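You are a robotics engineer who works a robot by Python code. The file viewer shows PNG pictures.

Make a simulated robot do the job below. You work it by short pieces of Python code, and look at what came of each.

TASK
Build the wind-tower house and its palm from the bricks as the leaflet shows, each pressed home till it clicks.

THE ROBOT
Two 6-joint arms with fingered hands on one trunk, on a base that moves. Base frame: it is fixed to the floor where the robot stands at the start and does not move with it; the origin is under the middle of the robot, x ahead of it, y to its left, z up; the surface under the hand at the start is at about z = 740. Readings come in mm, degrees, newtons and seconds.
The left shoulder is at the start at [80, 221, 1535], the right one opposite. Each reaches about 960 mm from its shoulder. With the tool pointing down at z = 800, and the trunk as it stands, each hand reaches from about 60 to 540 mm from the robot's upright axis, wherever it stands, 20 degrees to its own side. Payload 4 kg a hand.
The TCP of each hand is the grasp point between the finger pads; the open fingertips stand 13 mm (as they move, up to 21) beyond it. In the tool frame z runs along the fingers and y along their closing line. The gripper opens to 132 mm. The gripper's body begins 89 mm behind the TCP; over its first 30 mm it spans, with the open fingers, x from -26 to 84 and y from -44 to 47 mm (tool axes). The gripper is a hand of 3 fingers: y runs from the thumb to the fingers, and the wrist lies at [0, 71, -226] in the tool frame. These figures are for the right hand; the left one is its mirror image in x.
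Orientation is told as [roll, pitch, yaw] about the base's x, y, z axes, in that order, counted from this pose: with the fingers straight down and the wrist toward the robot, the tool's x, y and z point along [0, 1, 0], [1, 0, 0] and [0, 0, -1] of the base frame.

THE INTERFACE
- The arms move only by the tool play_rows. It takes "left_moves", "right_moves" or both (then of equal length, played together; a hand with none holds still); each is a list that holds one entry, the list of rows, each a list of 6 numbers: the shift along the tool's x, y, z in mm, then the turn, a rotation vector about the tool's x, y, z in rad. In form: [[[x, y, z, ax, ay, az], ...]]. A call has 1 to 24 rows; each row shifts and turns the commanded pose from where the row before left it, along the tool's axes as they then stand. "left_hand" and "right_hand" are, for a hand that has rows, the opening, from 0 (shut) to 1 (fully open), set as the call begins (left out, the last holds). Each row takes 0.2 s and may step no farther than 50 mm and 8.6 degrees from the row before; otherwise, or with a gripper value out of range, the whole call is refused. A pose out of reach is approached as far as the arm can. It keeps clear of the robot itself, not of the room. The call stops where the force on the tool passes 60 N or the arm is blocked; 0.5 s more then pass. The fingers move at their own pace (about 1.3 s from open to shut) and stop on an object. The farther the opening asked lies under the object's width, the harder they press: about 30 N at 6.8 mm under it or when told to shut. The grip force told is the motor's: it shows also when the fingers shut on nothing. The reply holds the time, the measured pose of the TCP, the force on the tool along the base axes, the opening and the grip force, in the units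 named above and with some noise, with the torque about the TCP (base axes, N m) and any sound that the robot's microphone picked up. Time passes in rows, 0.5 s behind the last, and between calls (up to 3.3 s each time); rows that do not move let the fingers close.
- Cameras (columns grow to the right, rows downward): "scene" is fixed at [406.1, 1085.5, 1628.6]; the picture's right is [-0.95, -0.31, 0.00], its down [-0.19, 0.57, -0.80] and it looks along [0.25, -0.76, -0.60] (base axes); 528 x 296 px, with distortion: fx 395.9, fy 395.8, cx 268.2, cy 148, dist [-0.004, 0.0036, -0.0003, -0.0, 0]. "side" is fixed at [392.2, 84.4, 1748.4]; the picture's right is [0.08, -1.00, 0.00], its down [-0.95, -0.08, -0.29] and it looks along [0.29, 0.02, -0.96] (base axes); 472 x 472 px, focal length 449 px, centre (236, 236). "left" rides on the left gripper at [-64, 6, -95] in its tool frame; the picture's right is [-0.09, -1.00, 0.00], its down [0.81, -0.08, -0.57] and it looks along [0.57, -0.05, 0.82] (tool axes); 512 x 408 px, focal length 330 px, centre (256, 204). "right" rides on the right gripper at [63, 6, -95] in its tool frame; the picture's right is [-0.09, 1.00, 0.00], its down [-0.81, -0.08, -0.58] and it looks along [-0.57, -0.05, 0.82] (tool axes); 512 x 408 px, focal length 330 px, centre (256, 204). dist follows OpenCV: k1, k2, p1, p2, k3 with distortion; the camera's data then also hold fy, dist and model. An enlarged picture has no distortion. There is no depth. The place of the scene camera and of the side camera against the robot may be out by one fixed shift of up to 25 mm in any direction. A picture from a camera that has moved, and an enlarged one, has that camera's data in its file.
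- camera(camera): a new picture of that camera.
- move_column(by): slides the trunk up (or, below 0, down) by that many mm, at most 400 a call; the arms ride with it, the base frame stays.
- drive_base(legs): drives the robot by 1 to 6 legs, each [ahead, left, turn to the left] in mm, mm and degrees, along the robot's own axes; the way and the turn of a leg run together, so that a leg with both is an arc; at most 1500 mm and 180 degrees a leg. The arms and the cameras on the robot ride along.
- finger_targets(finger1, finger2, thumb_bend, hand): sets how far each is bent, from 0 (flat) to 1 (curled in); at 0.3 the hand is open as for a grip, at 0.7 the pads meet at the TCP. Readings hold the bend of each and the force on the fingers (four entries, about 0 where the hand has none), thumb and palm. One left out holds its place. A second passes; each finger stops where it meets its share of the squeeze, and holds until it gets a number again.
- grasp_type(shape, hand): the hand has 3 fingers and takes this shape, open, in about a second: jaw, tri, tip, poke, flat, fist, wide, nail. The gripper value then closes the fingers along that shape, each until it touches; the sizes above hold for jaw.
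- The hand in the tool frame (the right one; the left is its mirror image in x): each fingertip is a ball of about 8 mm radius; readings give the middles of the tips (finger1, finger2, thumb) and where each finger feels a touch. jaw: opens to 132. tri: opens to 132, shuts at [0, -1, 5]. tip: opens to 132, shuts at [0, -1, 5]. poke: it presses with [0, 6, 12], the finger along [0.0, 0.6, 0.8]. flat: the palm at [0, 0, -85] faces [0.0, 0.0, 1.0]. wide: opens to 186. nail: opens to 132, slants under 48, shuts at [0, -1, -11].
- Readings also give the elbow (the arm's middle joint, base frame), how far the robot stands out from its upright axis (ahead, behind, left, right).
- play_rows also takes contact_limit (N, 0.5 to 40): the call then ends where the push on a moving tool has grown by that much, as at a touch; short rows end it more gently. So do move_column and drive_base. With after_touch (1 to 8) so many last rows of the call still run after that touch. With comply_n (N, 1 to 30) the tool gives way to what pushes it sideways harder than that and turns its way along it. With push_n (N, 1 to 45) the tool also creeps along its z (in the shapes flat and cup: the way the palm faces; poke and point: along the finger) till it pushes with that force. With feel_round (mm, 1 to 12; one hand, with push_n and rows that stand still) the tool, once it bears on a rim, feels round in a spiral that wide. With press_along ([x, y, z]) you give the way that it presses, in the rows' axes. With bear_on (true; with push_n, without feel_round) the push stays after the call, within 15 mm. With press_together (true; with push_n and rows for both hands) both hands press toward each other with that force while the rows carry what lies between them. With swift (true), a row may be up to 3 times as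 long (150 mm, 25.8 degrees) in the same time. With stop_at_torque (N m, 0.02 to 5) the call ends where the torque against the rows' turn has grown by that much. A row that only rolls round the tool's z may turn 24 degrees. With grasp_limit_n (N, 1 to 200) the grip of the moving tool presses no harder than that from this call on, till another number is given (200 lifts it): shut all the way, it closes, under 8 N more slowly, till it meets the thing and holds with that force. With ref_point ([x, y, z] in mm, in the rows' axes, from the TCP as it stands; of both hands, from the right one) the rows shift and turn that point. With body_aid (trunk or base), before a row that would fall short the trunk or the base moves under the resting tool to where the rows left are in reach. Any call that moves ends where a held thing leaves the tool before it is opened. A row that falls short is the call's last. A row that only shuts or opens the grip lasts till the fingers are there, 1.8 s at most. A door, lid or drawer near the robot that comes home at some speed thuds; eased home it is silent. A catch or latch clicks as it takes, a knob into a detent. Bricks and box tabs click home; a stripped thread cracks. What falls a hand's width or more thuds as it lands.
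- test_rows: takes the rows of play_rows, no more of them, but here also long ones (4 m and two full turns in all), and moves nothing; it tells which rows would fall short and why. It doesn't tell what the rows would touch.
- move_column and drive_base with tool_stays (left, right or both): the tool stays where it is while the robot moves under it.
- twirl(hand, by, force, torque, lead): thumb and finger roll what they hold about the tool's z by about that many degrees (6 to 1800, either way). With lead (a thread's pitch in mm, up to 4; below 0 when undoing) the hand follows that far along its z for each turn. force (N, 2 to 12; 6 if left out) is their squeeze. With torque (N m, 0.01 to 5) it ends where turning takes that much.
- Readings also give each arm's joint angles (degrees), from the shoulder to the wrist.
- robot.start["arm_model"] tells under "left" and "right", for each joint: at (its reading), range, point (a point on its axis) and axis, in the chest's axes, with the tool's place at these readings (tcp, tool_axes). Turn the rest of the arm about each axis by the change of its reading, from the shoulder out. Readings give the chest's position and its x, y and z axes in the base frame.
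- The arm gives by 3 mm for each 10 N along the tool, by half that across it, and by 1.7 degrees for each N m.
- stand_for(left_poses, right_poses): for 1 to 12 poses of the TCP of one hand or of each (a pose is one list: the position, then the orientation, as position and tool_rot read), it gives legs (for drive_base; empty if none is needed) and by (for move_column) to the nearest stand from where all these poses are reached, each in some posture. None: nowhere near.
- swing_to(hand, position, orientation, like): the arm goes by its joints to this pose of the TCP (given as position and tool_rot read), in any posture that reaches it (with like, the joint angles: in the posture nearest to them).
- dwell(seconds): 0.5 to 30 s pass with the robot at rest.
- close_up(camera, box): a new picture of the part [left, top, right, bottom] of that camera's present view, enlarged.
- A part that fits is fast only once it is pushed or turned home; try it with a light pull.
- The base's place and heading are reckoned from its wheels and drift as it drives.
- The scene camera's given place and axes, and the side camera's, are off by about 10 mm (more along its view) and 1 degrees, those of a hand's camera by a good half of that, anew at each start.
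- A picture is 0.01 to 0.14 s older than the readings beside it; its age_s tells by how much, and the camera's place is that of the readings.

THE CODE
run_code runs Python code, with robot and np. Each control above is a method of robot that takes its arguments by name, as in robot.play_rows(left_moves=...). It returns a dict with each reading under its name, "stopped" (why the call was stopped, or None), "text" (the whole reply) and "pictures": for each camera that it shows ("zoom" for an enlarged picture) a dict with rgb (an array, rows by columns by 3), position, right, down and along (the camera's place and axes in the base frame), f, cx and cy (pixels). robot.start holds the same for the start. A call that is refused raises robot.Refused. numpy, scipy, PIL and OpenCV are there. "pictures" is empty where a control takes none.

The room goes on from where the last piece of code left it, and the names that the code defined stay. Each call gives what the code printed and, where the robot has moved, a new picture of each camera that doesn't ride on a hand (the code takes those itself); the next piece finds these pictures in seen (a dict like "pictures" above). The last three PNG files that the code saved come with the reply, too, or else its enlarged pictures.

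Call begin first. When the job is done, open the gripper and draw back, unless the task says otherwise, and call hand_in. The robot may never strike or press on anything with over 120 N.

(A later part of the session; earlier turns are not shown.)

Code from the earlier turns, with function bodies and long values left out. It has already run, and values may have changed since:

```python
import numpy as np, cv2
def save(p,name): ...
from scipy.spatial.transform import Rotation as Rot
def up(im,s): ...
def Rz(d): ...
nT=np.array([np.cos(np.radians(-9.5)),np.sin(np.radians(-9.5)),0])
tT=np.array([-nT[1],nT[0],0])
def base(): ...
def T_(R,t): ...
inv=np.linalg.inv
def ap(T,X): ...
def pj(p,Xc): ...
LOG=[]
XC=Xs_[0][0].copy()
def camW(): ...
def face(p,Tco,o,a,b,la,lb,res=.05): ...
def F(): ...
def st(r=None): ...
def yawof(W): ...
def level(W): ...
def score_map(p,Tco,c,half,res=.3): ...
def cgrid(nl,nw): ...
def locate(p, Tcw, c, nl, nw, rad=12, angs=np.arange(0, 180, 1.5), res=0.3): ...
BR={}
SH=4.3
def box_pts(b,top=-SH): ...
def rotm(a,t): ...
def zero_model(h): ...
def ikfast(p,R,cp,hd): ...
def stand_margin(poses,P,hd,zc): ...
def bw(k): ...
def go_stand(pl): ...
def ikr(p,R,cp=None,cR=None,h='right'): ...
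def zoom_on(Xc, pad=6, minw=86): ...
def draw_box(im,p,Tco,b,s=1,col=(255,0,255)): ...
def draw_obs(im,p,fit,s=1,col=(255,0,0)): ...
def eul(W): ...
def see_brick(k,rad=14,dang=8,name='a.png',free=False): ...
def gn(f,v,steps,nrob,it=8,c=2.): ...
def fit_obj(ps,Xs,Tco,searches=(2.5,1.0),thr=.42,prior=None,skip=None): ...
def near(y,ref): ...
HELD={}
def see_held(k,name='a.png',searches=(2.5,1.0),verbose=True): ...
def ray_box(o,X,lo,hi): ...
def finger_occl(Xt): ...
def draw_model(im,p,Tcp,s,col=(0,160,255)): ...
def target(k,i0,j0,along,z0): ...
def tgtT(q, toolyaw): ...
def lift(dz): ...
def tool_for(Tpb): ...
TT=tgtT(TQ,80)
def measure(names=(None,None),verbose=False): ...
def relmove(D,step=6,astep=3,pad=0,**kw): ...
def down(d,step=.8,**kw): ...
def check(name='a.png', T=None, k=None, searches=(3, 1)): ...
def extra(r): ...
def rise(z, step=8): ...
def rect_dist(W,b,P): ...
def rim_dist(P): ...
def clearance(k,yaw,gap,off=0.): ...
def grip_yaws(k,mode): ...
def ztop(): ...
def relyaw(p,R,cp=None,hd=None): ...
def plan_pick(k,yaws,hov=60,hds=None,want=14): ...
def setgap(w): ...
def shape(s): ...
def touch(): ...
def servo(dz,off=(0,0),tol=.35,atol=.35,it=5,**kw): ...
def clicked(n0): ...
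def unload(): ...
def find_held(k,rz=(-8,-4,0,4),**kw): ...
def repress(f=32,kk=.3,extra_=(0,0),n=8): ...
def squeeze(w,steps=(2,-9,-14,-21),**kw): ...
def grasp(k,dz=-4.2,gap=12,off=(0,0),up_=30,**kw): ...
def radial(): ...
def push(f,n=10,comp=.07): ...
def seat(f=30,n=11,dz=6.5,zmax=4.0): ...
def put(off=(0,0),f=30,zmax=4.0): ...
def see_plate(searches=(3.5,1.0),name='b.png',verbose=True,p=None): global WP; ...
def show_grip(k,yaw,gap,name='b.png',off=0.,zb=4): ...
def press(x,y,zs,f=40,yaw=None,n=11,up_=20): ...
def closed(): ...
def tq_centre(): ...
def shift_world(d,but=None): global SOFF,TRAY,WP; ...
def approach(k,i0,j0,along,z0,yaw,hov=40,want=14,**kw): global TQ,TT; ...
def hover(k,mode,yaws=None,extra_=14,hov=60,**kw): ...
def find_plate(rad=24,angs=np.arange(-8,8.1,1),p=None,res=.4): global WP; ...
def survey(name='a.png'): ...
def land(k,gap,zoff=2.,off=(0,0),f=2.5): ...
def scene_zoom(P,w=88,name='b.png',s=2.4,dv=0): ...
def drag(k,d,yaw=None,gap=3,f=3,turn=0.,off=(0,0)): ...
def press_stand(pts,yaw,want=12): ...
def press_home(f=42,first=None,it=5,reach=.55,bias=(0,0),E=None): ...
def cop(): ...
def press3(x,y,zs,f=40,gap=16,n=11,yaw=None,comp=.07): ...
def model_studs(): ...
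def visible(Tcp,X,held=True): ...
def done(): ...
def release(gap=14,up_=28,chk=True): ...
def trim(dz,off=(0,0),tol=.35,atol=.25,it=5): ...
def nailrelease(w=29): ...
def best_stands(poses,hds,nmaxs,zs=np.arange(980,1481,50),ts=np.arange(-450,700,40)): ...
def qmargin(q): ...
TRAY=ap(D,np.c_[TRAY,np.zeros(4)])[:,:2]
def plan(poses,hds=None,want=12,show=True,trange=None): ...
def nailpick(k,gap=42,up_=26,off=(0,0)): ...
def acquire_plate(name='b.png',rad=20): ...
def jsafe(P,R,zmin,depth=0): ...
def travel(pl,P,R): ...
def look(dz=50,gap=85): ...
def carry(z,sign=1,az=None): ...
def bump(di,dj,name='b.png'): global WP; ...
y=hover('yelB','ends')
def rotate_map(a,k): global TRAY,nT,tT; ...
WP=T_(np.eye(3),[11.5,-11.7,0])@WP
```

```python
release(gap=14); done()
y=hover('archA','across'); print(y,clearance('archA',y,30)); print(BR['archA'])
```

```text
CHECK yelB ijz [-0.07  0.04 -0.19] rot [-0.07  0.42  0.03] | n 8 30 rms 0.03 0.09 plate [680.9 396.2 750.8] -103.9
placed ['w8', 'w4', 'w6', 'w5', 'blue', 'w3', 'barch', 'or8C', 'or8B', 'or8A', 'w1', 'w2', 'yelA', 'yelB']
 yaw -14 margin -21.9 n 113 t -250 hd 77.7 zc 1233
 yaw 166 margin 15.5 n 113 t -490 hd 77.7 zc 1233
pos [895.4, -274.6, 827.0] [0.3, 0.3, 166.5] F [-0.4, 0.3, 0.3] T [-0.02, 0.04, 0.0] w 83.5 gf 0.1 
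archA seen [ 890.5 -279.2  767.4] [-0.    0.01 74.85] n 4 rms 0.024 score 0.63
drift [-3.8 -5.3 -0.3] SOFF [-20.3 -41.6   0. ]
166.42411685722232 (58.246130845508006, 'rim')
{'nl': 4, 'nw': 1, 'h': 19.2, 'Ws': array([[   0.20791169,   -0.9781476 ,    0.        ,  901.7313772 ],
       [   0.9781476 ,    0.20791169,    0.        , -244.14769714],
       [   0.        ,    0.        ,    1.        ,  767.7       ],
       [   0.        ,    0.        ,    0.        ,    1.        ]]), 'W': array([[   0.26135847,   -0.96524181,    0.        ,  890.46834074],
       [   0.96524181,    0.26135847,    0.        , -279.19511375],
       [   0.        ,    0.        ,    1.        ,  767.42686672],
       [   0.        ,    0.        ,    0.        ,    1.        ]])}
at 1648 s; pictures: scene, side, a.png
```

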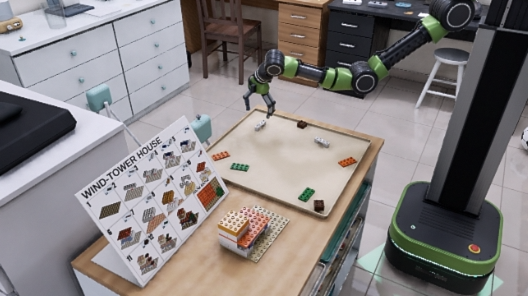

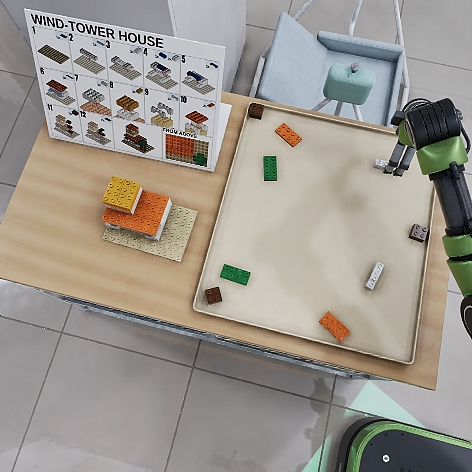

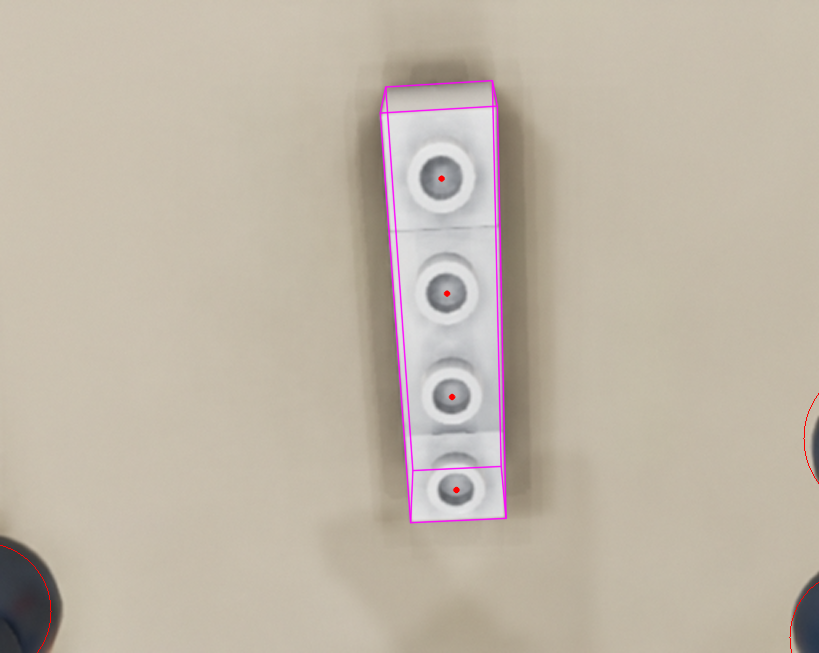

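```python
grasp('archA',dz=-3.8,gap=12,steps=(2,-5,-9,-12),up_=0)
see_held('archA')
```

```text
archA seen [ 891.  -277.6  768.7] [ 0.   -0.01 74.72] n 4 rms 0.024 score 0.66
archA seen [ 890.7 -277.7  768.2] [-0.   -0.03 74.63] n 4 rms 0.020 score 0.67
archA seen [ 890.3 -278.5  768.3] [ 0.   -0.04 74.72] n 4 rms 0.043 score 0.68
before closing [-0.7  0.7 -3.8]
  ask 18 w 17.1 gf 2.9 Fz 0.2 [[11.6, 14.0, 3.8], [-11.6, 14.3, 3.9], [-0.6, -14.5, 3.2]]
  ask 11 w 16.6 gf 24.5 Fz 0.4 [[11.6, 14.0, 3.8], [-11.2, 13.3, 4.3], [0.3, -12.0, 2.3]]
  ask 7 w 16.7 gf 29.7 Fz 0.0 [[11.6, 14.0, 3.8], [-11.2, 13.3, 4.3], [0.3, -12.0, 2.3]]
  ask 4 w 16.7 gf 30.1 Fz -0.1 [[11.6, 14.0, 3.8], [-11.2, 13.3, 4.3], [0.3, -12.0, 2.3]]
archA held: in tool [-0.4   2.13 -4.56] world [ 889.  -278.1  769. ] [ 0.   -0.15 75.96] n 4 rms 0.022 sd [0.19 0.02 0.3  2.86 0.25 0.03]
archA held: in tool [-0.49  2.12 -4.45] world [ 889.  -278.   768.9] [ 0.   -0.26 75.97] n 4 rms 0.025 sd [0.19 0.02 0.3  2.86 0.25 0.03]
at 1657 s; pictures: scene, side, a.png
```

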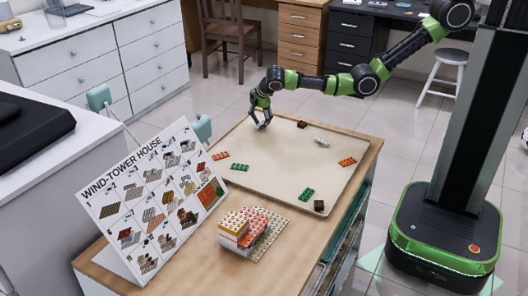

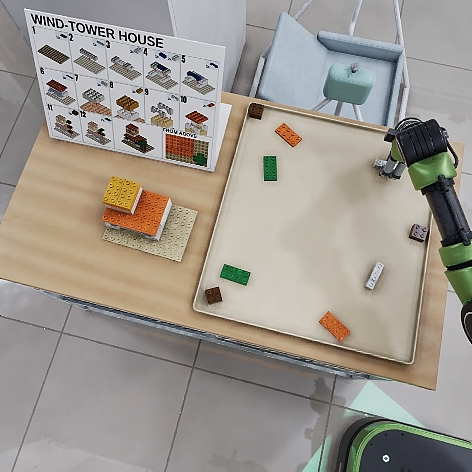

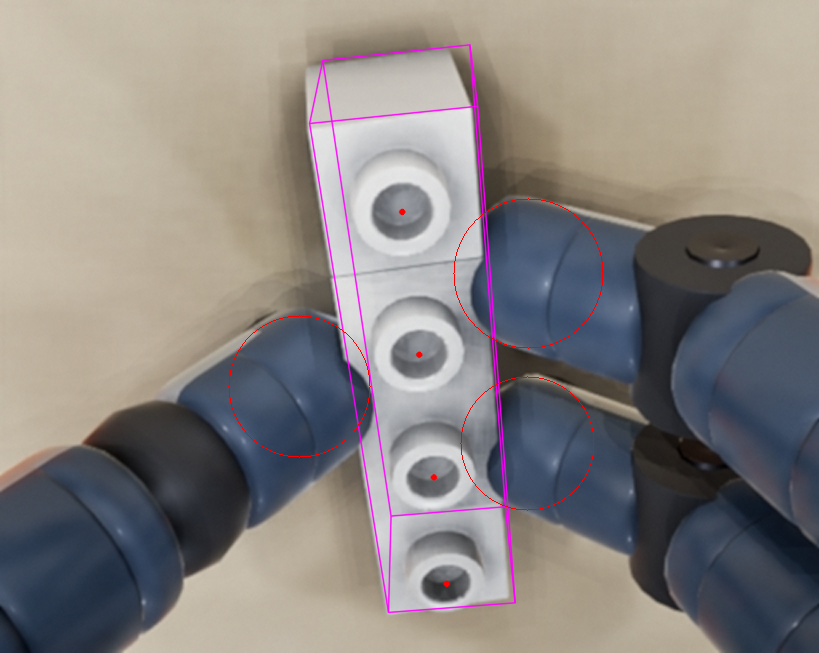

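```python
from scipy.ndimage import map_coordinates
def Rx_(a): return Rot.from_rotvec([np.radians(a),0,0]).as_matrix()
def edge_roll(k,name='c.png',rng=10):
    b=BR[k]; Tco=inv(XC)@HELD['Ttb']; o=inv(Tco)[:3,3]; sx=np.sign(o[0]); L=8*b['nl']-.1; Wd=8*b['nw']-.1; zb=-SH-b['h']
    E=np.array([[sx*L,s*Wd,z] for s in(-1,1) for z in(-SH,zb)]+[[sx*(L-16),s*Wd,-SH] for s in(-1,1)])
    p=zoom_on(ap(Tco,E),pad=14); g=cv2.GaussianBlur(p['rgb'].astype(np.float32),(0,0),1.2)
    gx=[cv2.Sobel(g[...,c],cv2.CV_32F,1,0) for c in range(3)]; gy=[cv2.Sobel(g[...,c],cv2.CV_32F,0,1) for c in range(3)]
    phis=np.arange(-rng,rng+.01,.1); sc=np.zeros((len(phis),2))
    for n,ph in enumerate(phis):
        T=Tco@T_(Rx_(ph),[0,0,0])
        for m,s in enumerate((-1,1)):
            X=np.array([[sx*L,s*Wd,z] for z in np.linspace(-SH-7,zb+1,30)]); uv=pj(p,ap(T,X)); d=uv[-1]-uv[0]; nn=np.array([-d[1],d[0]])/np.linalg.norm(d)
            v=np.array([(map_coordinates(gx[c],[uv[:,1]-.5,uv[:,0]-.5],order=1)*nn[0]+map_coordinates(gy[c],[uv[:,1]-.5,uv[:,0]-.5],order=1)*nn[1]).mean() for c in range(3)])
            sc[n,m]=np.linalg.norm(v)
    each=phis[sc.argmax(0)]; ph=phis[(sc/sc.max(0)).sum(1).argmax()]
    if abs(each[0]-each[1])<1.6: ph=each.mean()
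    HELD['Ttb']=HELD['Ttb']@T_(Rx_(ph),[0,0,0])
    print('edge roll',round(ph,2),'each',each.round(1),'strength',sc.max(0).round(0),'roll in tool %.2f'%np.degrees(np.arcsin(HELD['Ttb'][1,2])))
    if name:
        im=up(p['rgb'],1.6); draw_box(im,p,inv(XC)@HELD['Ttb'],b,1.6); save(im,name)
    return ph
r=down(-30,step=6); st(r); see_held('archA',name=None); edge_roll('archA'); see_held('archA')
```

```text
pos [892.4, -278.9, 795.4] [-0.1, -0.1, 164.8] F [0.9, 0.4, -0.9] T [0.01, -0.04, 0.01] w 16.7 gf 29.9 None
archA held: in tool [-0.42  2.14 -4.56] world [ 890.4 -277.9  800. ] [ 0.   -0.16 75.96] n 4 rms 0.025 sd [0.19 0.02 0.3  2.86 0.25 0.03]
edge roll -5.15 each [-4.6 -5.7] strength [116. 138.] roll in tool 5.25
archA held: in tool [-0.39  2.14 -4.59] world [ 890.4 -278.   800. ] [-5.15 -0.1  75.9 ] n 4 rms 0.019 sd [0.19 0.01 0.3  2.86 0.25 0.03]
at 1658 s; pictures: scene, side, c.png, a.png
```

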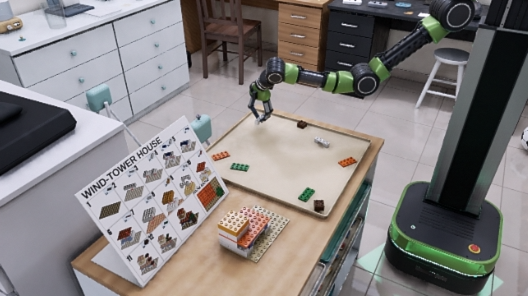

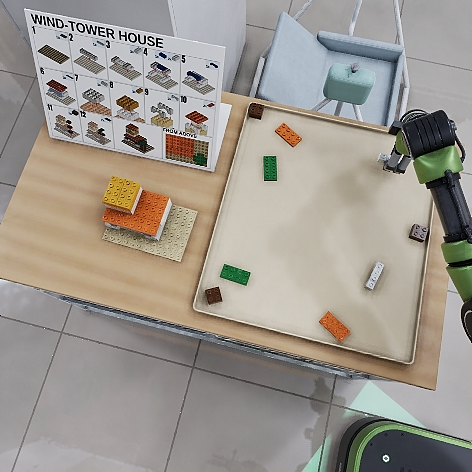

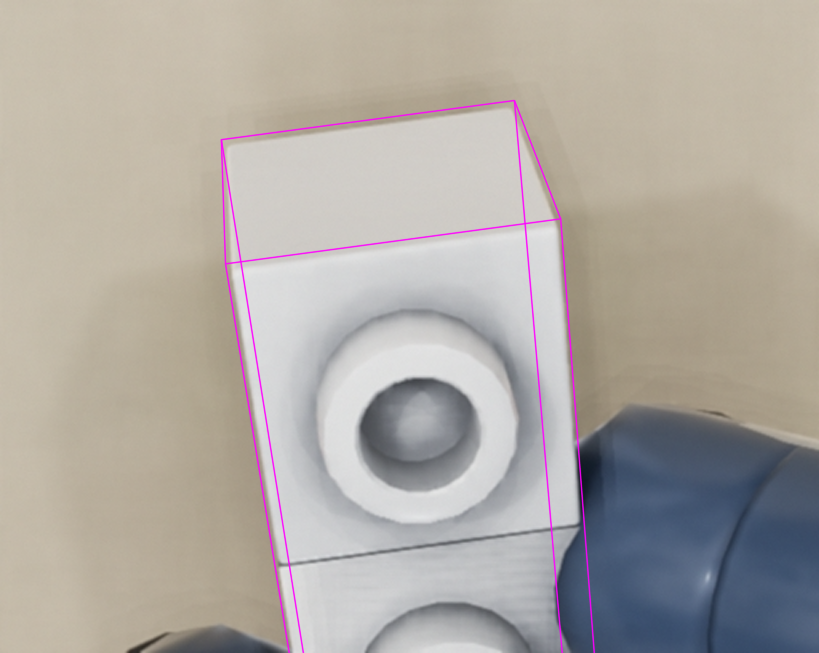

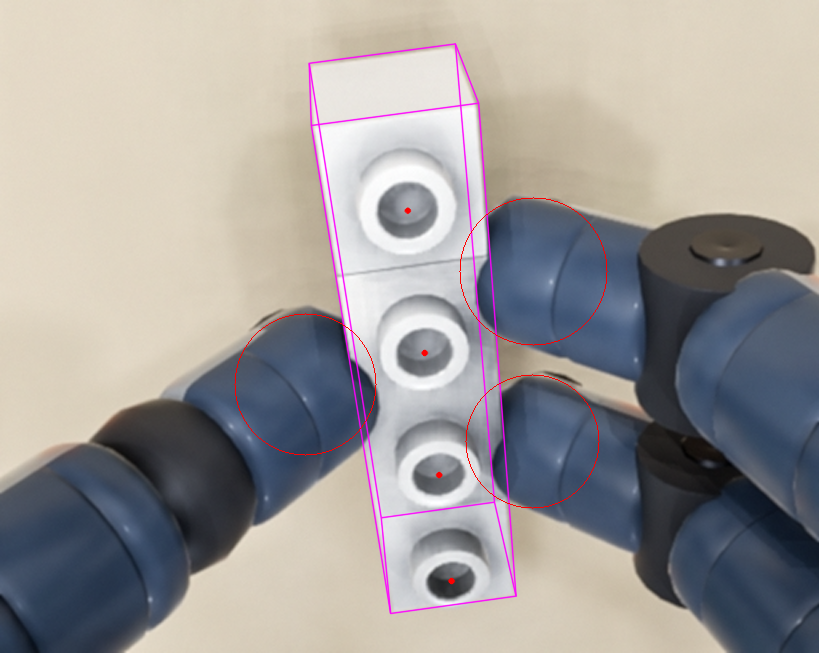

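```python
approach('archA',0,7,'i',83.2,yawof(WP)+270)
edge_roll('archA'); measure()
```

```text
plan margin 16.7 n 110 t -170 hd 77.7 zc 1233 | now n 121 t -496 zc 1233
pos [787.1, 328.3, 889.1] [0.3, -5.2, 165.0] F [0.0, -0.3, -0.2] T [0.0, 0.0, 0.0] w 16.2 gf 29.8 None
archA held: in tool [-0.42  1.04 -4.8 ] world [786.6 328.9 894. ] [-0.04  0.99 76.42] n 4 rms 0.028 sd [0.2  0.01 0.31 2.86 0.25 0.04]
find_plate 0.583223 (np.float64(0.0), np.float64(-0.4), np.float64(12.0))
plate [689.4 388.8 750.3] [  -0.05   -0.15 -104.45] n 21 / 23 rms 0.046 sd [0.01 0.02 0.04 0.01 0.01 0.01]
plate shift [11.3 -2.5 -0.5]
edge roll 2.0 each [2.7 1.3] strength [352. 307.] roll in tool 3.27
err ijz [  2.3  -11.    41.53] rot [-1.89 -1.04  0.84] | n 4 21 rms 0.00 0.04 inhand [-0.3  1.  -5. ]
at 1674 s; pictures: scene, side, b.png, c.png
```

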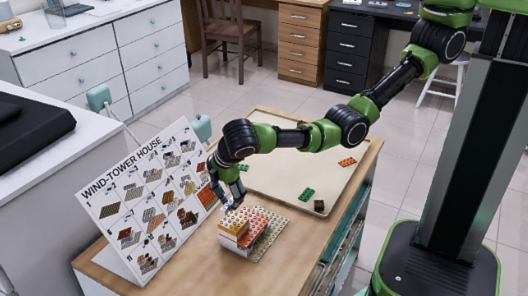

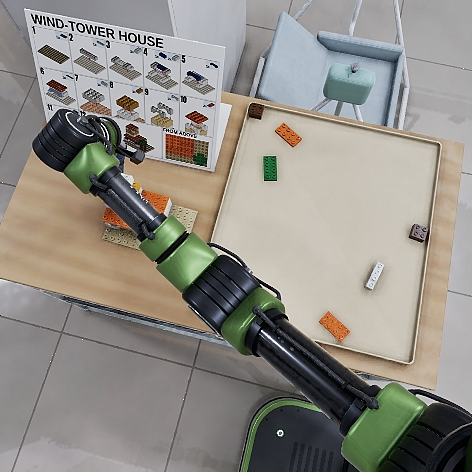

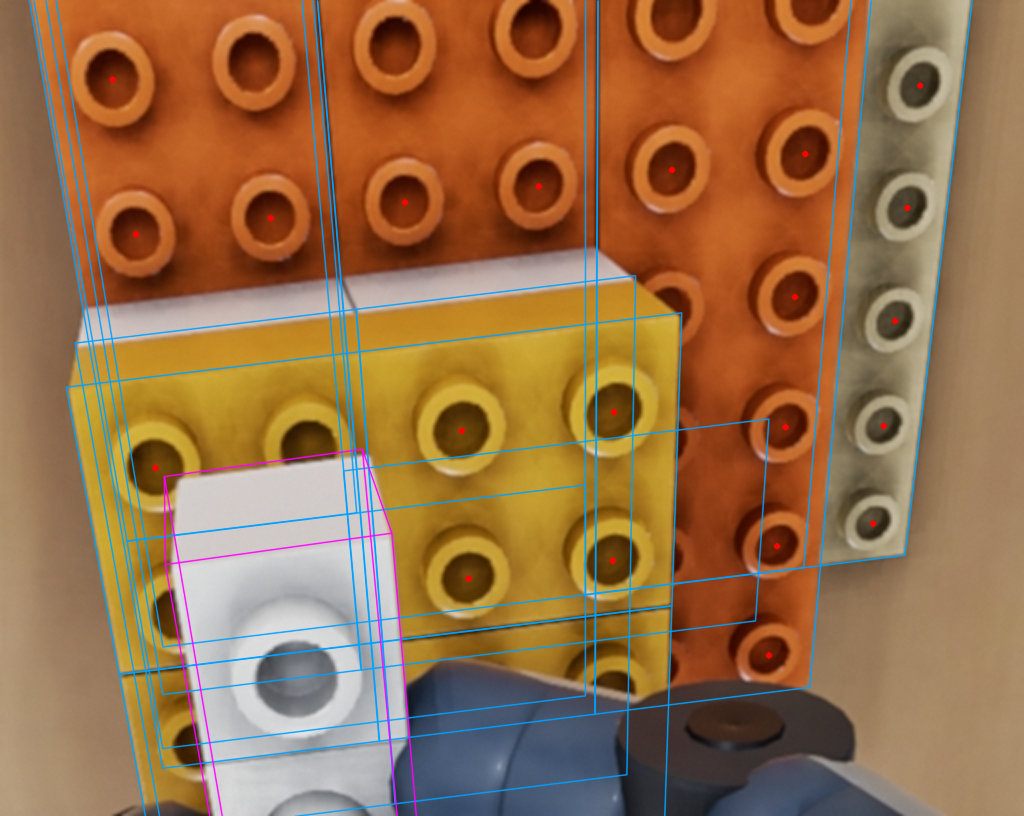

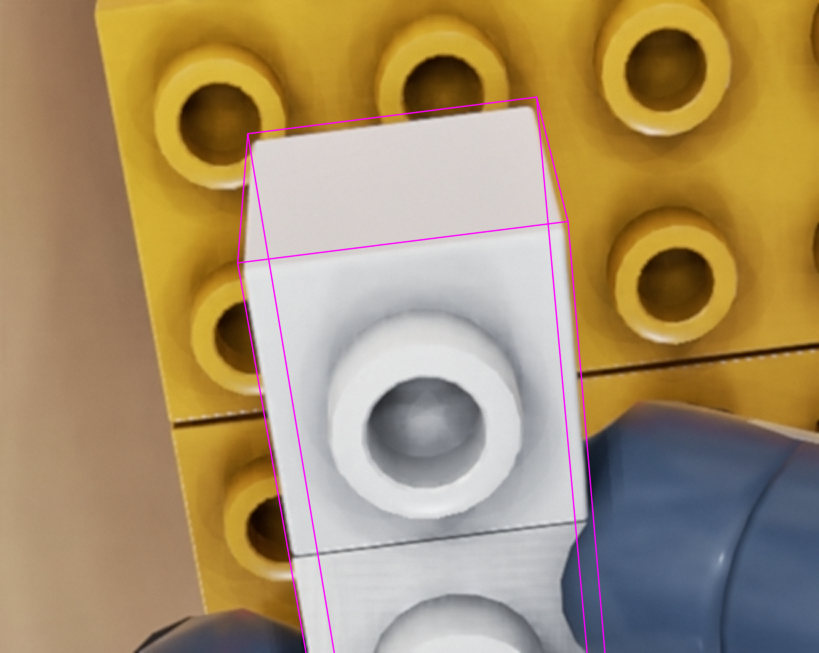

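```python
import io,contextlib
def measure(names=(None,None),verbose=False):
    k=HELD['k']; fb=see_held(k,name=names[0],verbose=verbose); Tb=fb['T']; ex=''
    if BR[k]['nw']==1:
        s=io.StringIO()
        with contextlib.redirect_stdout(s): edge_roll(k,name=None,rng=6)
        Tb=inv(XC)@HELD['Ttb']; ex=s.getvalue().strip()[5:]
    fp=see_plate(name=names[1],verbose=verbose)
    Tpb=inv(fp['T'])@Tb
    E=Tpb[:3,3]-TT[:3,3]; a=np.degrees(Rot.from_matrix(Tpb[:3,:3]@TT[:3,:3].T).as_rotvec())
    print('err ijz',E.round(2),'rot',a.round(2),'| n',fb['n'],fp['n'],'rms %.2f %.2f'%(fb['rms'],fp['rms']),'inhand',HELD['Ttb'][:3,3].round(1),ex)
    return Tpb,E,a
servo(25,tol=1.5,it=2); servo(12,tol=1,it=2); servo(6.5,tol=.42,it=7); measure((None,'b.png'))
```

```text
err ijz [  2.27 -11.01  41.5 ] rot [-1.89 -0.96  0.86] | n 4 21 rms 0.00 0.04 inhand [-0.3  1.1 -5. ] roll -0.0 each [ 0.8 -0.8] strength [318. 278.] roll in tool 3.27
err ijz [-1.17  0.44 24.66] rot [-0.1   0.06 -0.2 ] | n 4 16 rms 0.01 0.07 inhand [-0.3  1.  -4.9] roll 0.1 each [ 0.8 -0.6] strength [353. 399.] roll in tool 3.17
err ijz [-1.16  0.47 24.63] rot [-0.12  0.03 -0.2 ] | n 4 16 rms 0.02 0.08 inhand [-0.3  1.  -5. ] roll -0.0 each [ 0.7 -0.7] strength [330. 372.] roll in tool 3.17
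err ijz [-0.03 -0.16 12.99] rot [-0.14  0.01 -0.2 ] | n 4 15 rms 0.02 0.10 inhand [-0.3  1.  -4.9] roll -0.0 each [ 0.7 -0.7] strength [345. 457.] roll in tool 3.17
err ijz [-0.01 -0.17 13.01] rot [-0.13  0.03 -0.2 ] | n 4 15 rms 0.02 0.10 inhand [-0.3  1.  -4.9] roll -0.0 each [ 0.7 -0.7] strength [371. 491.] roll in tool 3.17
err ijz [0.69 0.03 7.06] rot [-0.18 -0.08  0.24] | n 4 14 rms 0.02 0.09 inhand [-0.4  1.  -4.9] roll -0.0 each [ 0.7 -0.7] strength [367. 488.] roll in tool 3.17
err ijz [0.   0.4  5.68] rot [ 0.16  0.09 -0.1 ] | n 4 14 rms 0.02 0.06 inhand [-0.3  1.  -4.9] roll -0.0 each [ 0.7 -0.7] strength [332. 466.] roll in tool 3.17
err ijz [0.03 0.4  5.72] rot [ 0.11  0.08 -0.09] | n 4 14 rms 0.02 0.07 inhand [-0.3  1.  -5. ] roll 0.05 each [ 0.8 -0.7] strength [329. 463.] roll in tool 3.12
at 1678 s; pictures: scene, side, b.png
```

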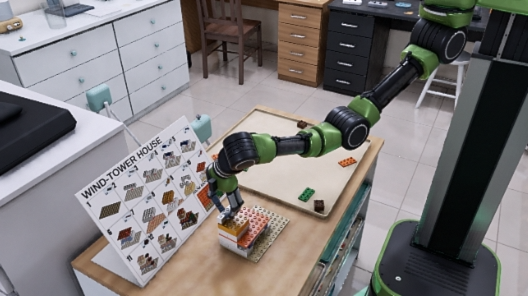

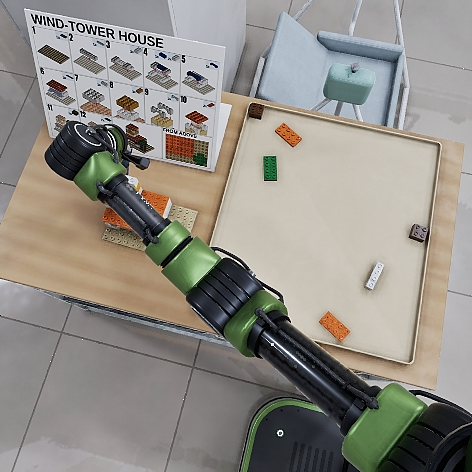

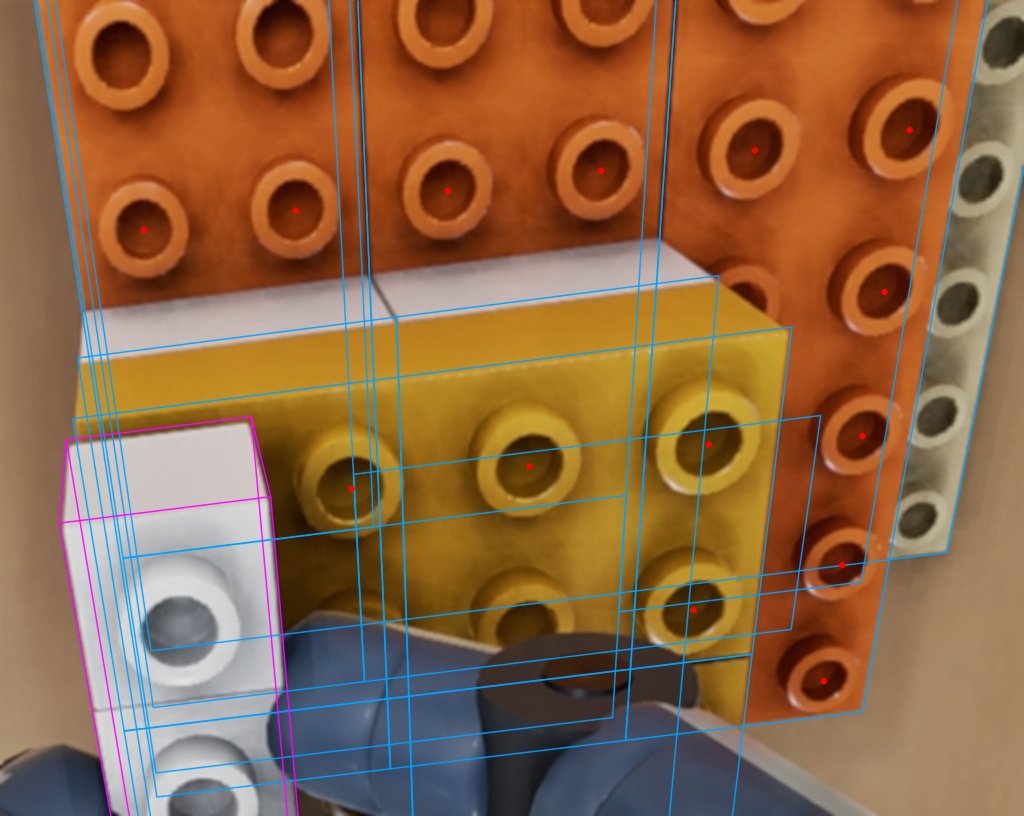

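```python
n0=len(LOG)
r=down(5,step=.7,contact_limit=2.5); st(r); Tpb,E,a=measure()
if E[2]<4.0 and np.hypot(*E[:2])<.8:
    r=down(6.5,step=.6,contact_limit=11); st(r); measure((None,'b.png'))
print(clicked(n0))
```

```text
pos [797.9, 328.7, 852.2] [-0.9, -2.9, 164.2] F [-0.6, -0.2, 1.0] T [-0.02, 0.01, 0.03] w 16.3 gf 29.3 stopped in row 7 (right hand): the force on the tool changed by as much as was asked; the commanded pose now lies on the row's line, as far along as the tool got
err ijz [-0.05 -0.    3.62] rot [-0.18 -0.48  0.01] | n 4 14 rms 0.01 0.07 inhand [-0.4  1.  -5.1] roll 0.3 each [ 1.  -0.4] strength [348. 493.] roll in tool 2.83
  >> heard: click
pos [796.9, 327.8, 847.6] [-0.9, -2.8, 164.2] F [0.1, -0.5, 5.3] T [-0.01, -0.01, 0.03] w 16.3 gf 30.2 None
err ijz [ 0.01 -0.03  0.19] rot [-0.13 -0.07 -0.01] | n 4 14 rms 0.02 0.08 inhand [-0.5  0.8 -5.3] roll 0.05 each [ 0.7 -0.6] strength [323. 462.] roll in tool 2.77
True
at 1683 s; pictures: scene, side, b.png
```

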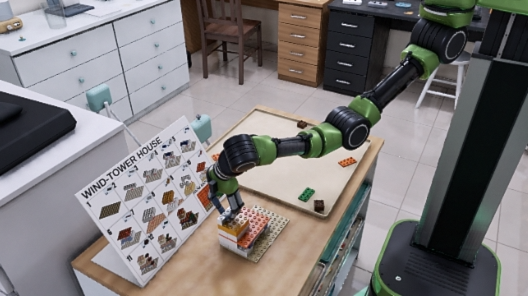

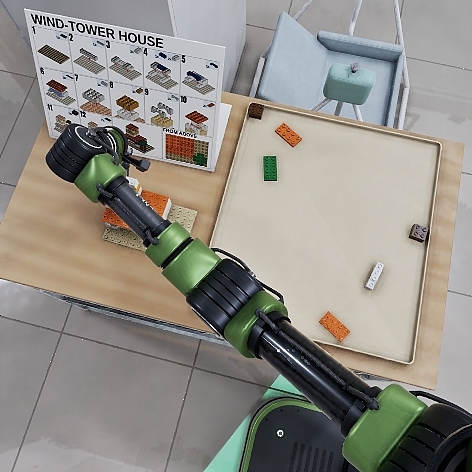

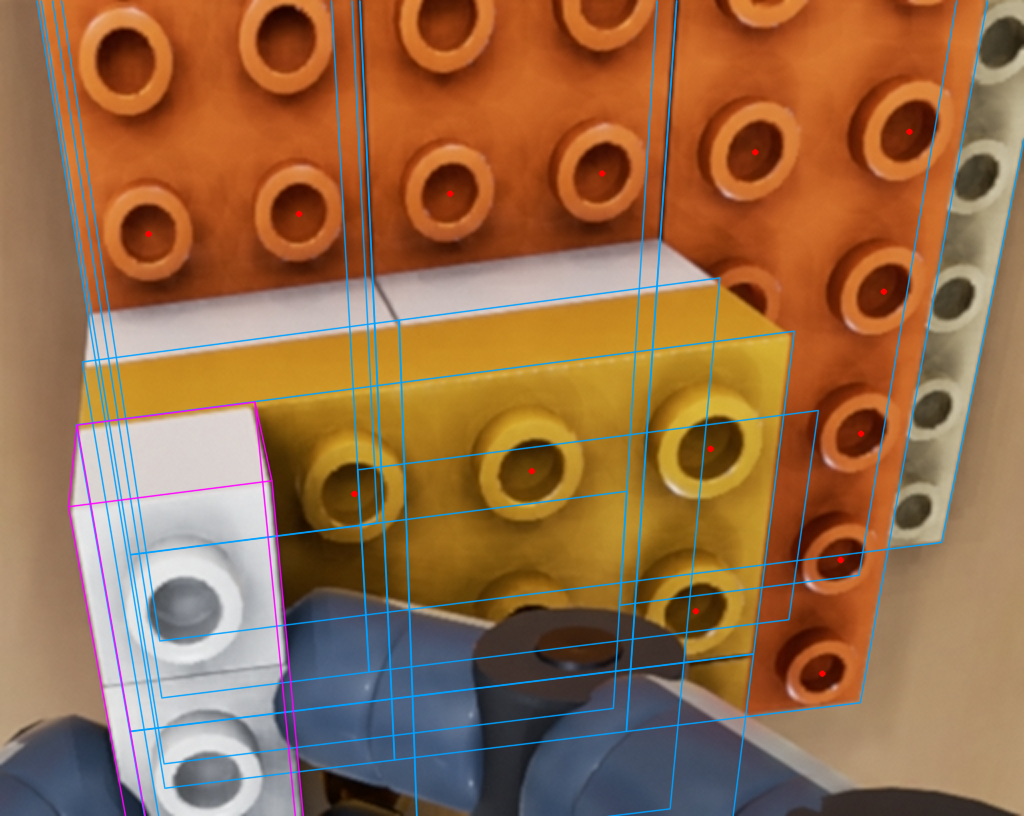

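```python
r=down(1.6,step=.4,contact_limit=5); st(r); measure()
r=down(-2,step=.5); st(r)
release(gap=12); done()
y=hover('archB','across'); print(y,clearance('archB',y,30))
```

```text
pos [796.8, 327.9, 847.5] [-0.9, -2.8, 164.2] F [1.5, -0.4, 6.7] T [0.01, 0.01, 0.02] w 16.3 gf 30.1 None
err ijz [ 0.06 -0.04  0.3 ] rot [-0.11 -0.11 -0.02] | n 4 14 rms 0.01 0.04 inhand [-0.4  0.7 -5.4] roll -0.0 each [ 0.7 -0.7] strength [352. 506.] roll in tool 2.78
pos [796.9, 328.0, 847.6] [-0.9, -2.9, 164.2] F [-0.2, -1.8, 5.4] T [0.02, 0.02, -0.01] w 16.3 gf 30.2 None
CHECK archA ijz [ 0.08 -0.08  0.14] rot [ 0.    0.   -0.04] | n 4 25 rms 0.02 0.07 plate [687.7 388.9 751.1] -104.11
placed ['w8', 'w4', 'w6', 'w5', 'blue', 'w3', 'barch', 'or8C', 'or8B', 'or8A', 'w1', 'w2', 'yelA', 'yelB', 'archA']
 yaw 64 margin 13.2 n 111 t -170 hd 78.1 zc 1580
 yaw 244 margin 14.1 n 67 t -410 hd 78.1 zc 1234
pos [628.1, -238.5, 827.8] [0.0, 0.1, 64.5] F [0.4, -0.3, 0.1] T [0.0, -0.01, 0.0] w 84.7 gf 0.1 
archB seen [ 622.4 -231.6  767.7] [ -0.    -0.01 152.76] n 4 rms 0.029 score 0.55
drift [-5.2  6.8 -0. ] SOFF [-14.3 -37.3   0. ]
64.42411685722232 (74.77413019236226, 'rim')
at 1705 s; pictures: scene, side, a.png
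```

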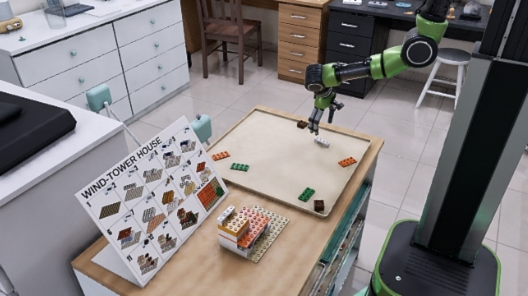

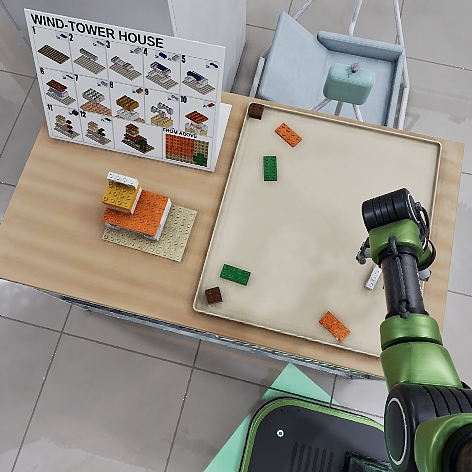

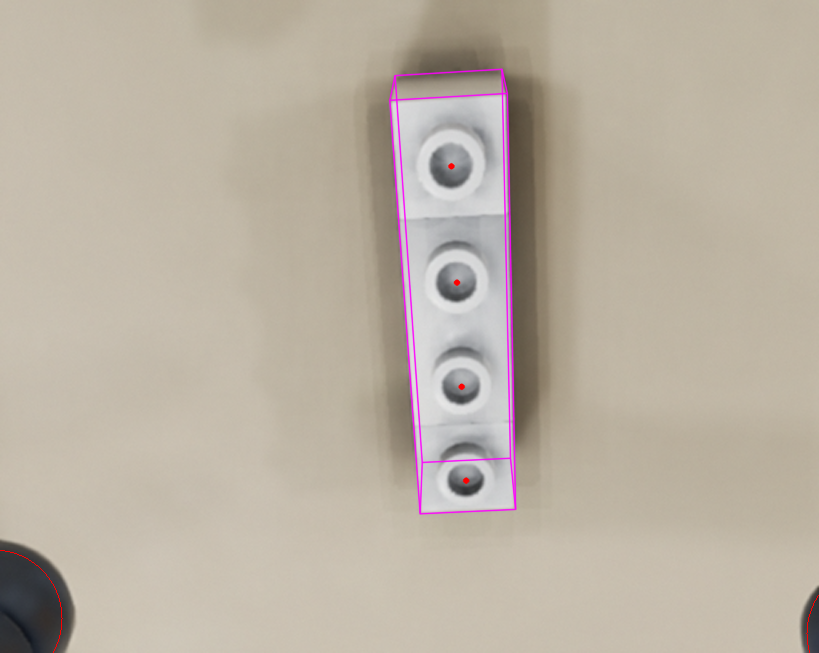

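```python
grasp('archB',dz=-3.8,gap=12,steps=(2,-5,-9,-12),up_=30)
edge_roll('archB',rng=12,name='c.png'); see_held('archB')
approach('archB',0,4,'i',83.2,yawof(WP)+270)
measure()
```

```text
archB seen [ 621.6 -231.5  767.7] [ -0.    -0.03 152.81] n 4 rms 0.038 score 0.59
archB seen [ 623.2 -232.8  767.5] [ -0.    -0.03 152.86] n 4 rms 0.041 score 0.60
archB seen [ 623.  -233.4  767.7] [  0.    -0.04 152.75] n 4 rms 0.036 score 0.60
before closing [-0.4 -0.4 -3.3]
  ask 18 w 16.3 gf 1.6 Fz 0.8 [[12.9, 13.9, 4.7], [-11.9, 16.4, 5.3], [0.2, -16.0, 4.3]]
  ask 11 w 17.1 gf 27.0 Fz -0.6 [[12.4, 13.4, 3.6], [-11.8, 14.3, 4.5], [-0.1, -11.8, 2.4]]
  ask 7 w 16.4 gf 30.0 Fz 0.4 [[12.6, 14.0, 4.9], [-11.8, 14.3, 4.5], [-0.1, -11.8, 2.4]]
  ask 4 w 16.4 gf 30.1 Fz -0.2 [[12.6, 14.0, 4.9], [-11.8, 14.3, 4.5], [-0.1, -11.8, 2.4]]
archB held: in tool [-0.58  2.19 -4.82] world [ 624.  -231.3  769.1] [  0.1    0.77 155.32] n 4 rms 0.049 sd [0.2  0.02 0.31 2.86 0.27 0.04]
pos [620.9, -231.6, 793.6] [0.4, 0.1, 62.7] F [-0.1, 0.7, -0.1] T [0.01, 0.04, 0.02] w 16.4 gf 30.3 None
archB held: in tool [-0.58  2.19 -4.83] world [ 622.5 -229.9  798.4] [  0.06  -0.03 155.3 ] n 4 rms 0.043 sd [0.2  0.03 0.32 2.86 0.27 0.04]
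edge roll 5.7 each [6.3 5.1] strength [129.  77.] roll in tool 5.66
archB held: in tool [-0.49  2.18 -4.98] world [ 622.4 -229.9  798.6] [  5.76  -0.19 155.22] n 4 rms 0.046 sd [0.2  0.01 0.32 2.86 0.27 0.03]
plan margin 16.7 n 111 t -170 hd 78.1 zc 1280 | now n 111 t -170 zc 1577
pos [744.5, 346.3, 886.9] [0.7, -6.1, 163.8] F [-0.1, 0.9, -0.4] T [0.0, 0.02, -0.01] w 17.2 gf 29.9 None
archB held: in tool [-0.81  1.4  -4.93] world [743.9 347.4 891.9] [  -0.45   -0.96 -102.95] n 4 rms 0.020 sd [0.19 0.01 0.31 2.86 0.25 0.03]
find_plate 0.60119164 (np.float64(0.0), np.float64(4.4), np.float64(7.6000000000000005))
plate [688.6 389.9 749.1] [  -0.09   -0.11 -104.06] n 28 / 29 rms 0.072 sd [0.01 0.02 0.03 0.01 0.02 0.01]
plate shift [ 6.2 -5.8 -2. ]
err ijz [-3.97 -8.25 40.44] rot [-1.96 -0.85  1.08] | n 4 28 rms 0.01 0.08 inhand [-0.8  1.4 -4.9] roll -1.6 each [-0.9 -2.3] strength [411. 381.] roll in tool 4.11
at 1736 s; pictures: scene, side, c.png, a.png, b.png
```

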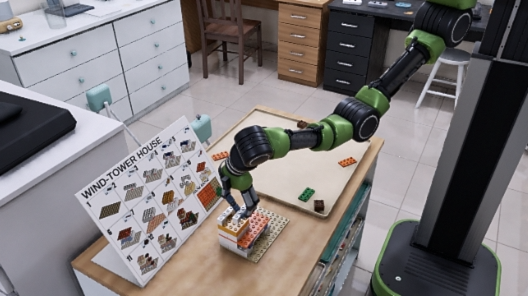

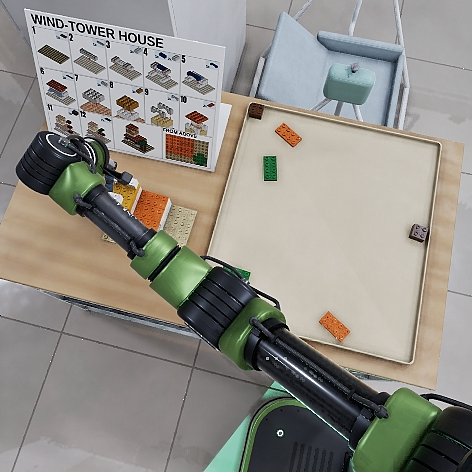

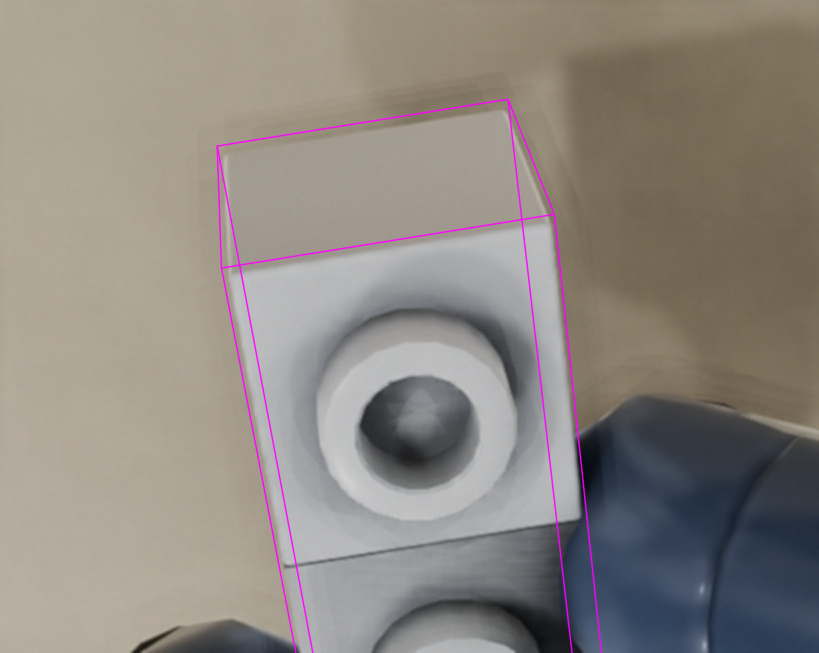

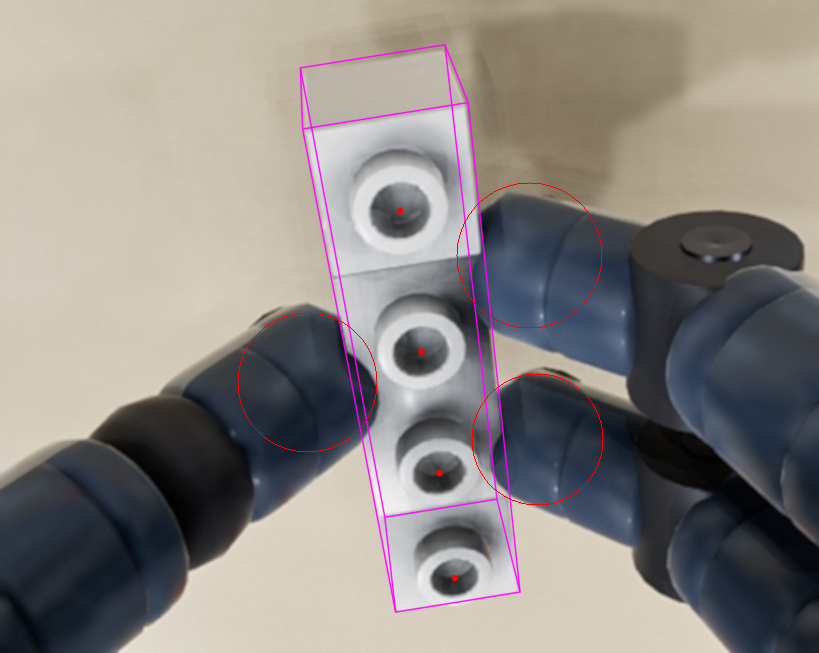

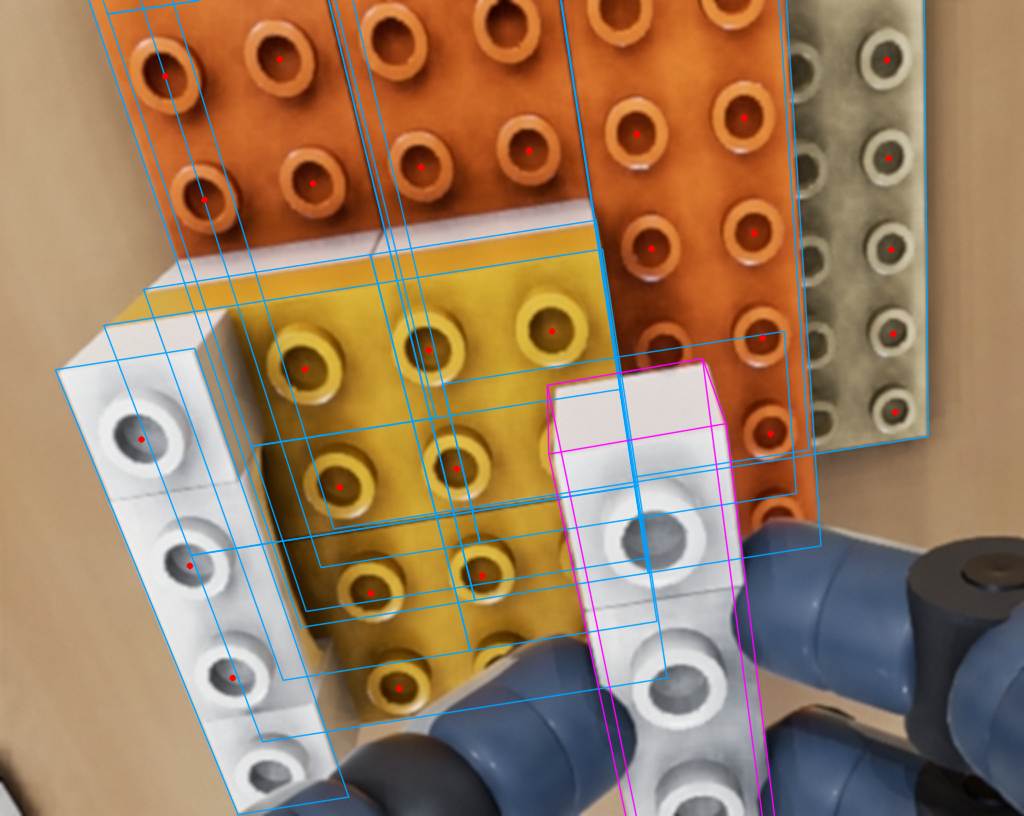

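```python
servo(28,tol=1.5,it=2); servo(12,tol=1,it=2,contact_limit=3); servo(6.5,tol=.42,it=7); Tpb,E,a=measure((None,'b.png')); st()
```

```text
err ijz [-4.   -8.25 40.39] rot [-2.01 -0.82  1.1 ] | n 4 28 rms 0.01 0.08 inhand [-0.9  1.4 -4.9] roll -0.05 each [ 0.6 -0.7] strength [373. 357.] roll in tool 4.06
err ijz [-1.39  0.54 28.82] rot [ 0.07 -0.15  0.05] | n 4 26 rms 0.02 0.07 inhand [-0.9  1.4 -4.8] roll -0.0 each [ 0.6 -0.6] strength [562. 435.] roll in tool 4.05
err ijz [-1.38  0.55 28.87] rot [ 0.06 -0.15  0.05] | n 4 25 rms 0.02 0.06 inhand [-0.9  1.4 -4.8] roll -0.0 each [ 0.6 -0.6] strength [554. 429.] roll in tool 4.05
err ijz [-0.09  0.26 12.67] rot [ 0.29  0.38 -0.  ] | n 4 25 rms 0.01 0.07 inhand [-0.9  1.4 -4.8] roll -0.0 each [ 0.6 -0.6] strength [510. 460.] roll in tool 4.05
err ijz [-0.09  0.25 12.65] rot [ 0.3  0.4 -0. ] | n 4 25 rms 0.01 0.07 inhand [-0.9  1.4 -4.8] roll -0.0 each [ 0.6 -0.6] strength [534. 482.] roll in tool 4.05
err ijz [ 0.77 -0.22  5.82] rot [-0.15  0.03 -0.03] | n 4 25 rms 0.01 0.08 inhand [-0.9  1.4 -4.8] roll 0.05 each [ 0.7 -0.6] strength [489. 424.] roll in tool 4.10
err ijz [ 0.24 -0.3   6.24] rot [-0.13  0.05 -0.03] | n 4 25 rms 0.01 0.07 inhand [-0.9  1.4 -4.8] roll -0.0 each [ 0.6 -0.6] strength [479. 413.] roll in tool 4.10
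err ijz [ 0.22 -0.33  6.28] rot [-0.12  0.04 -0.02] | n 4 24 rms 0.01 0.06 inhand [-0.9  1.4 -4.8] roll -0.0 each [ 0.6 -0.6] strength [540. 465.] roll in tool 4.10
pos [750.8, 341.9, 854.3] [-0.2, -4.2, 162.6] F [-0.2, -0.3, -1.2] T [0.01, 0.01, -0.02] w 17.2 gf 30.0
at 1740 s; pictures: scene, side, b.png
```

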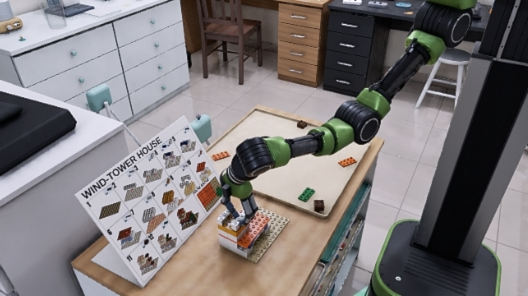

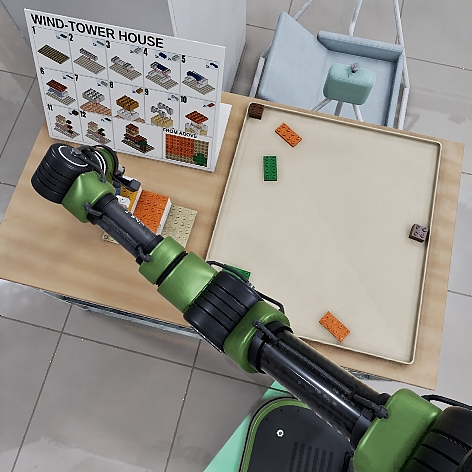

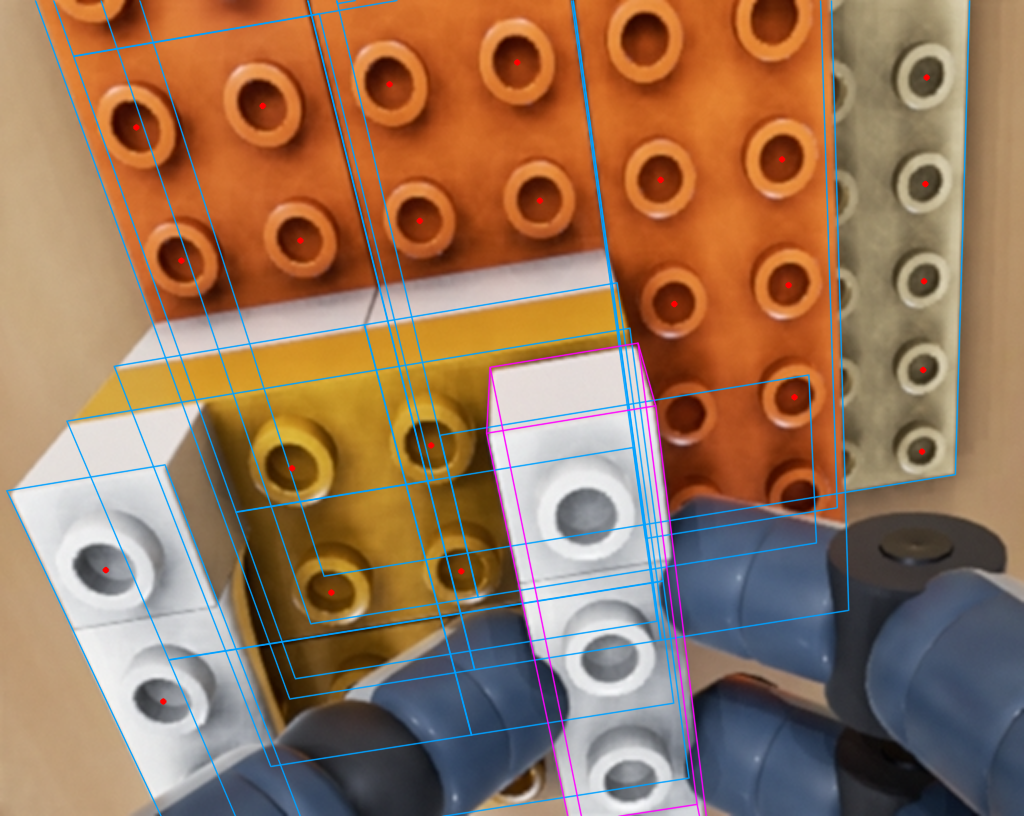

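```python
n0=len(LOG)
r=down(5.5,step=.7,contact_limit=2.5); st(r); Tpb,E,a=measure()
if E[2]<4.0 and np.hypot(*E[:2])<.8:
    r=down(7,step=.6,contact_limit=11); st(r); measure((None,'b.png'))
print(clicked(n0))
```

```text
pos [750.9, 340.2, 850.8] [-0.2, -4.2, 162.6] F [-1.3, 0.0, 1.8] T [-0.02, 0.0, -0.01] w 17.2 gf 30.3 stopped in row 8 (right hand): the force on the tool changed by as much as was asked; the commanded pose now lies on the row's line, as far along as the tool got
err ijz [0.16 0.1  3.41] rot [-0.42 -0.16  0.03] | n 4 25 rms 0.03 0.07 inhand [-0.9  1.4 -5. ] roll -0.3 each [ 0.4 -1. ] strength [536. 466.] roll in tool 3.82
  >> heard: click
pos [751.5, 339.5, 847.2] [0.1, -3.8, 162.6] F [-0.6, -2.0, 5.8] T [0.05, 0.02, -0.01] w 17.3 gf 29.7 None
err ijz [0.09 0.01 0.28] rot [-0.18 -0.15  0.01] | n 4 25 rms 0.03 0.07 inhand [-0.7  1.3 -5.5] roll -0.1 each [ 0.6 -0.8] strength [527. 435.] roll in tool 3.69
True
at 1745 s; pictures: scene, side, b.png
```

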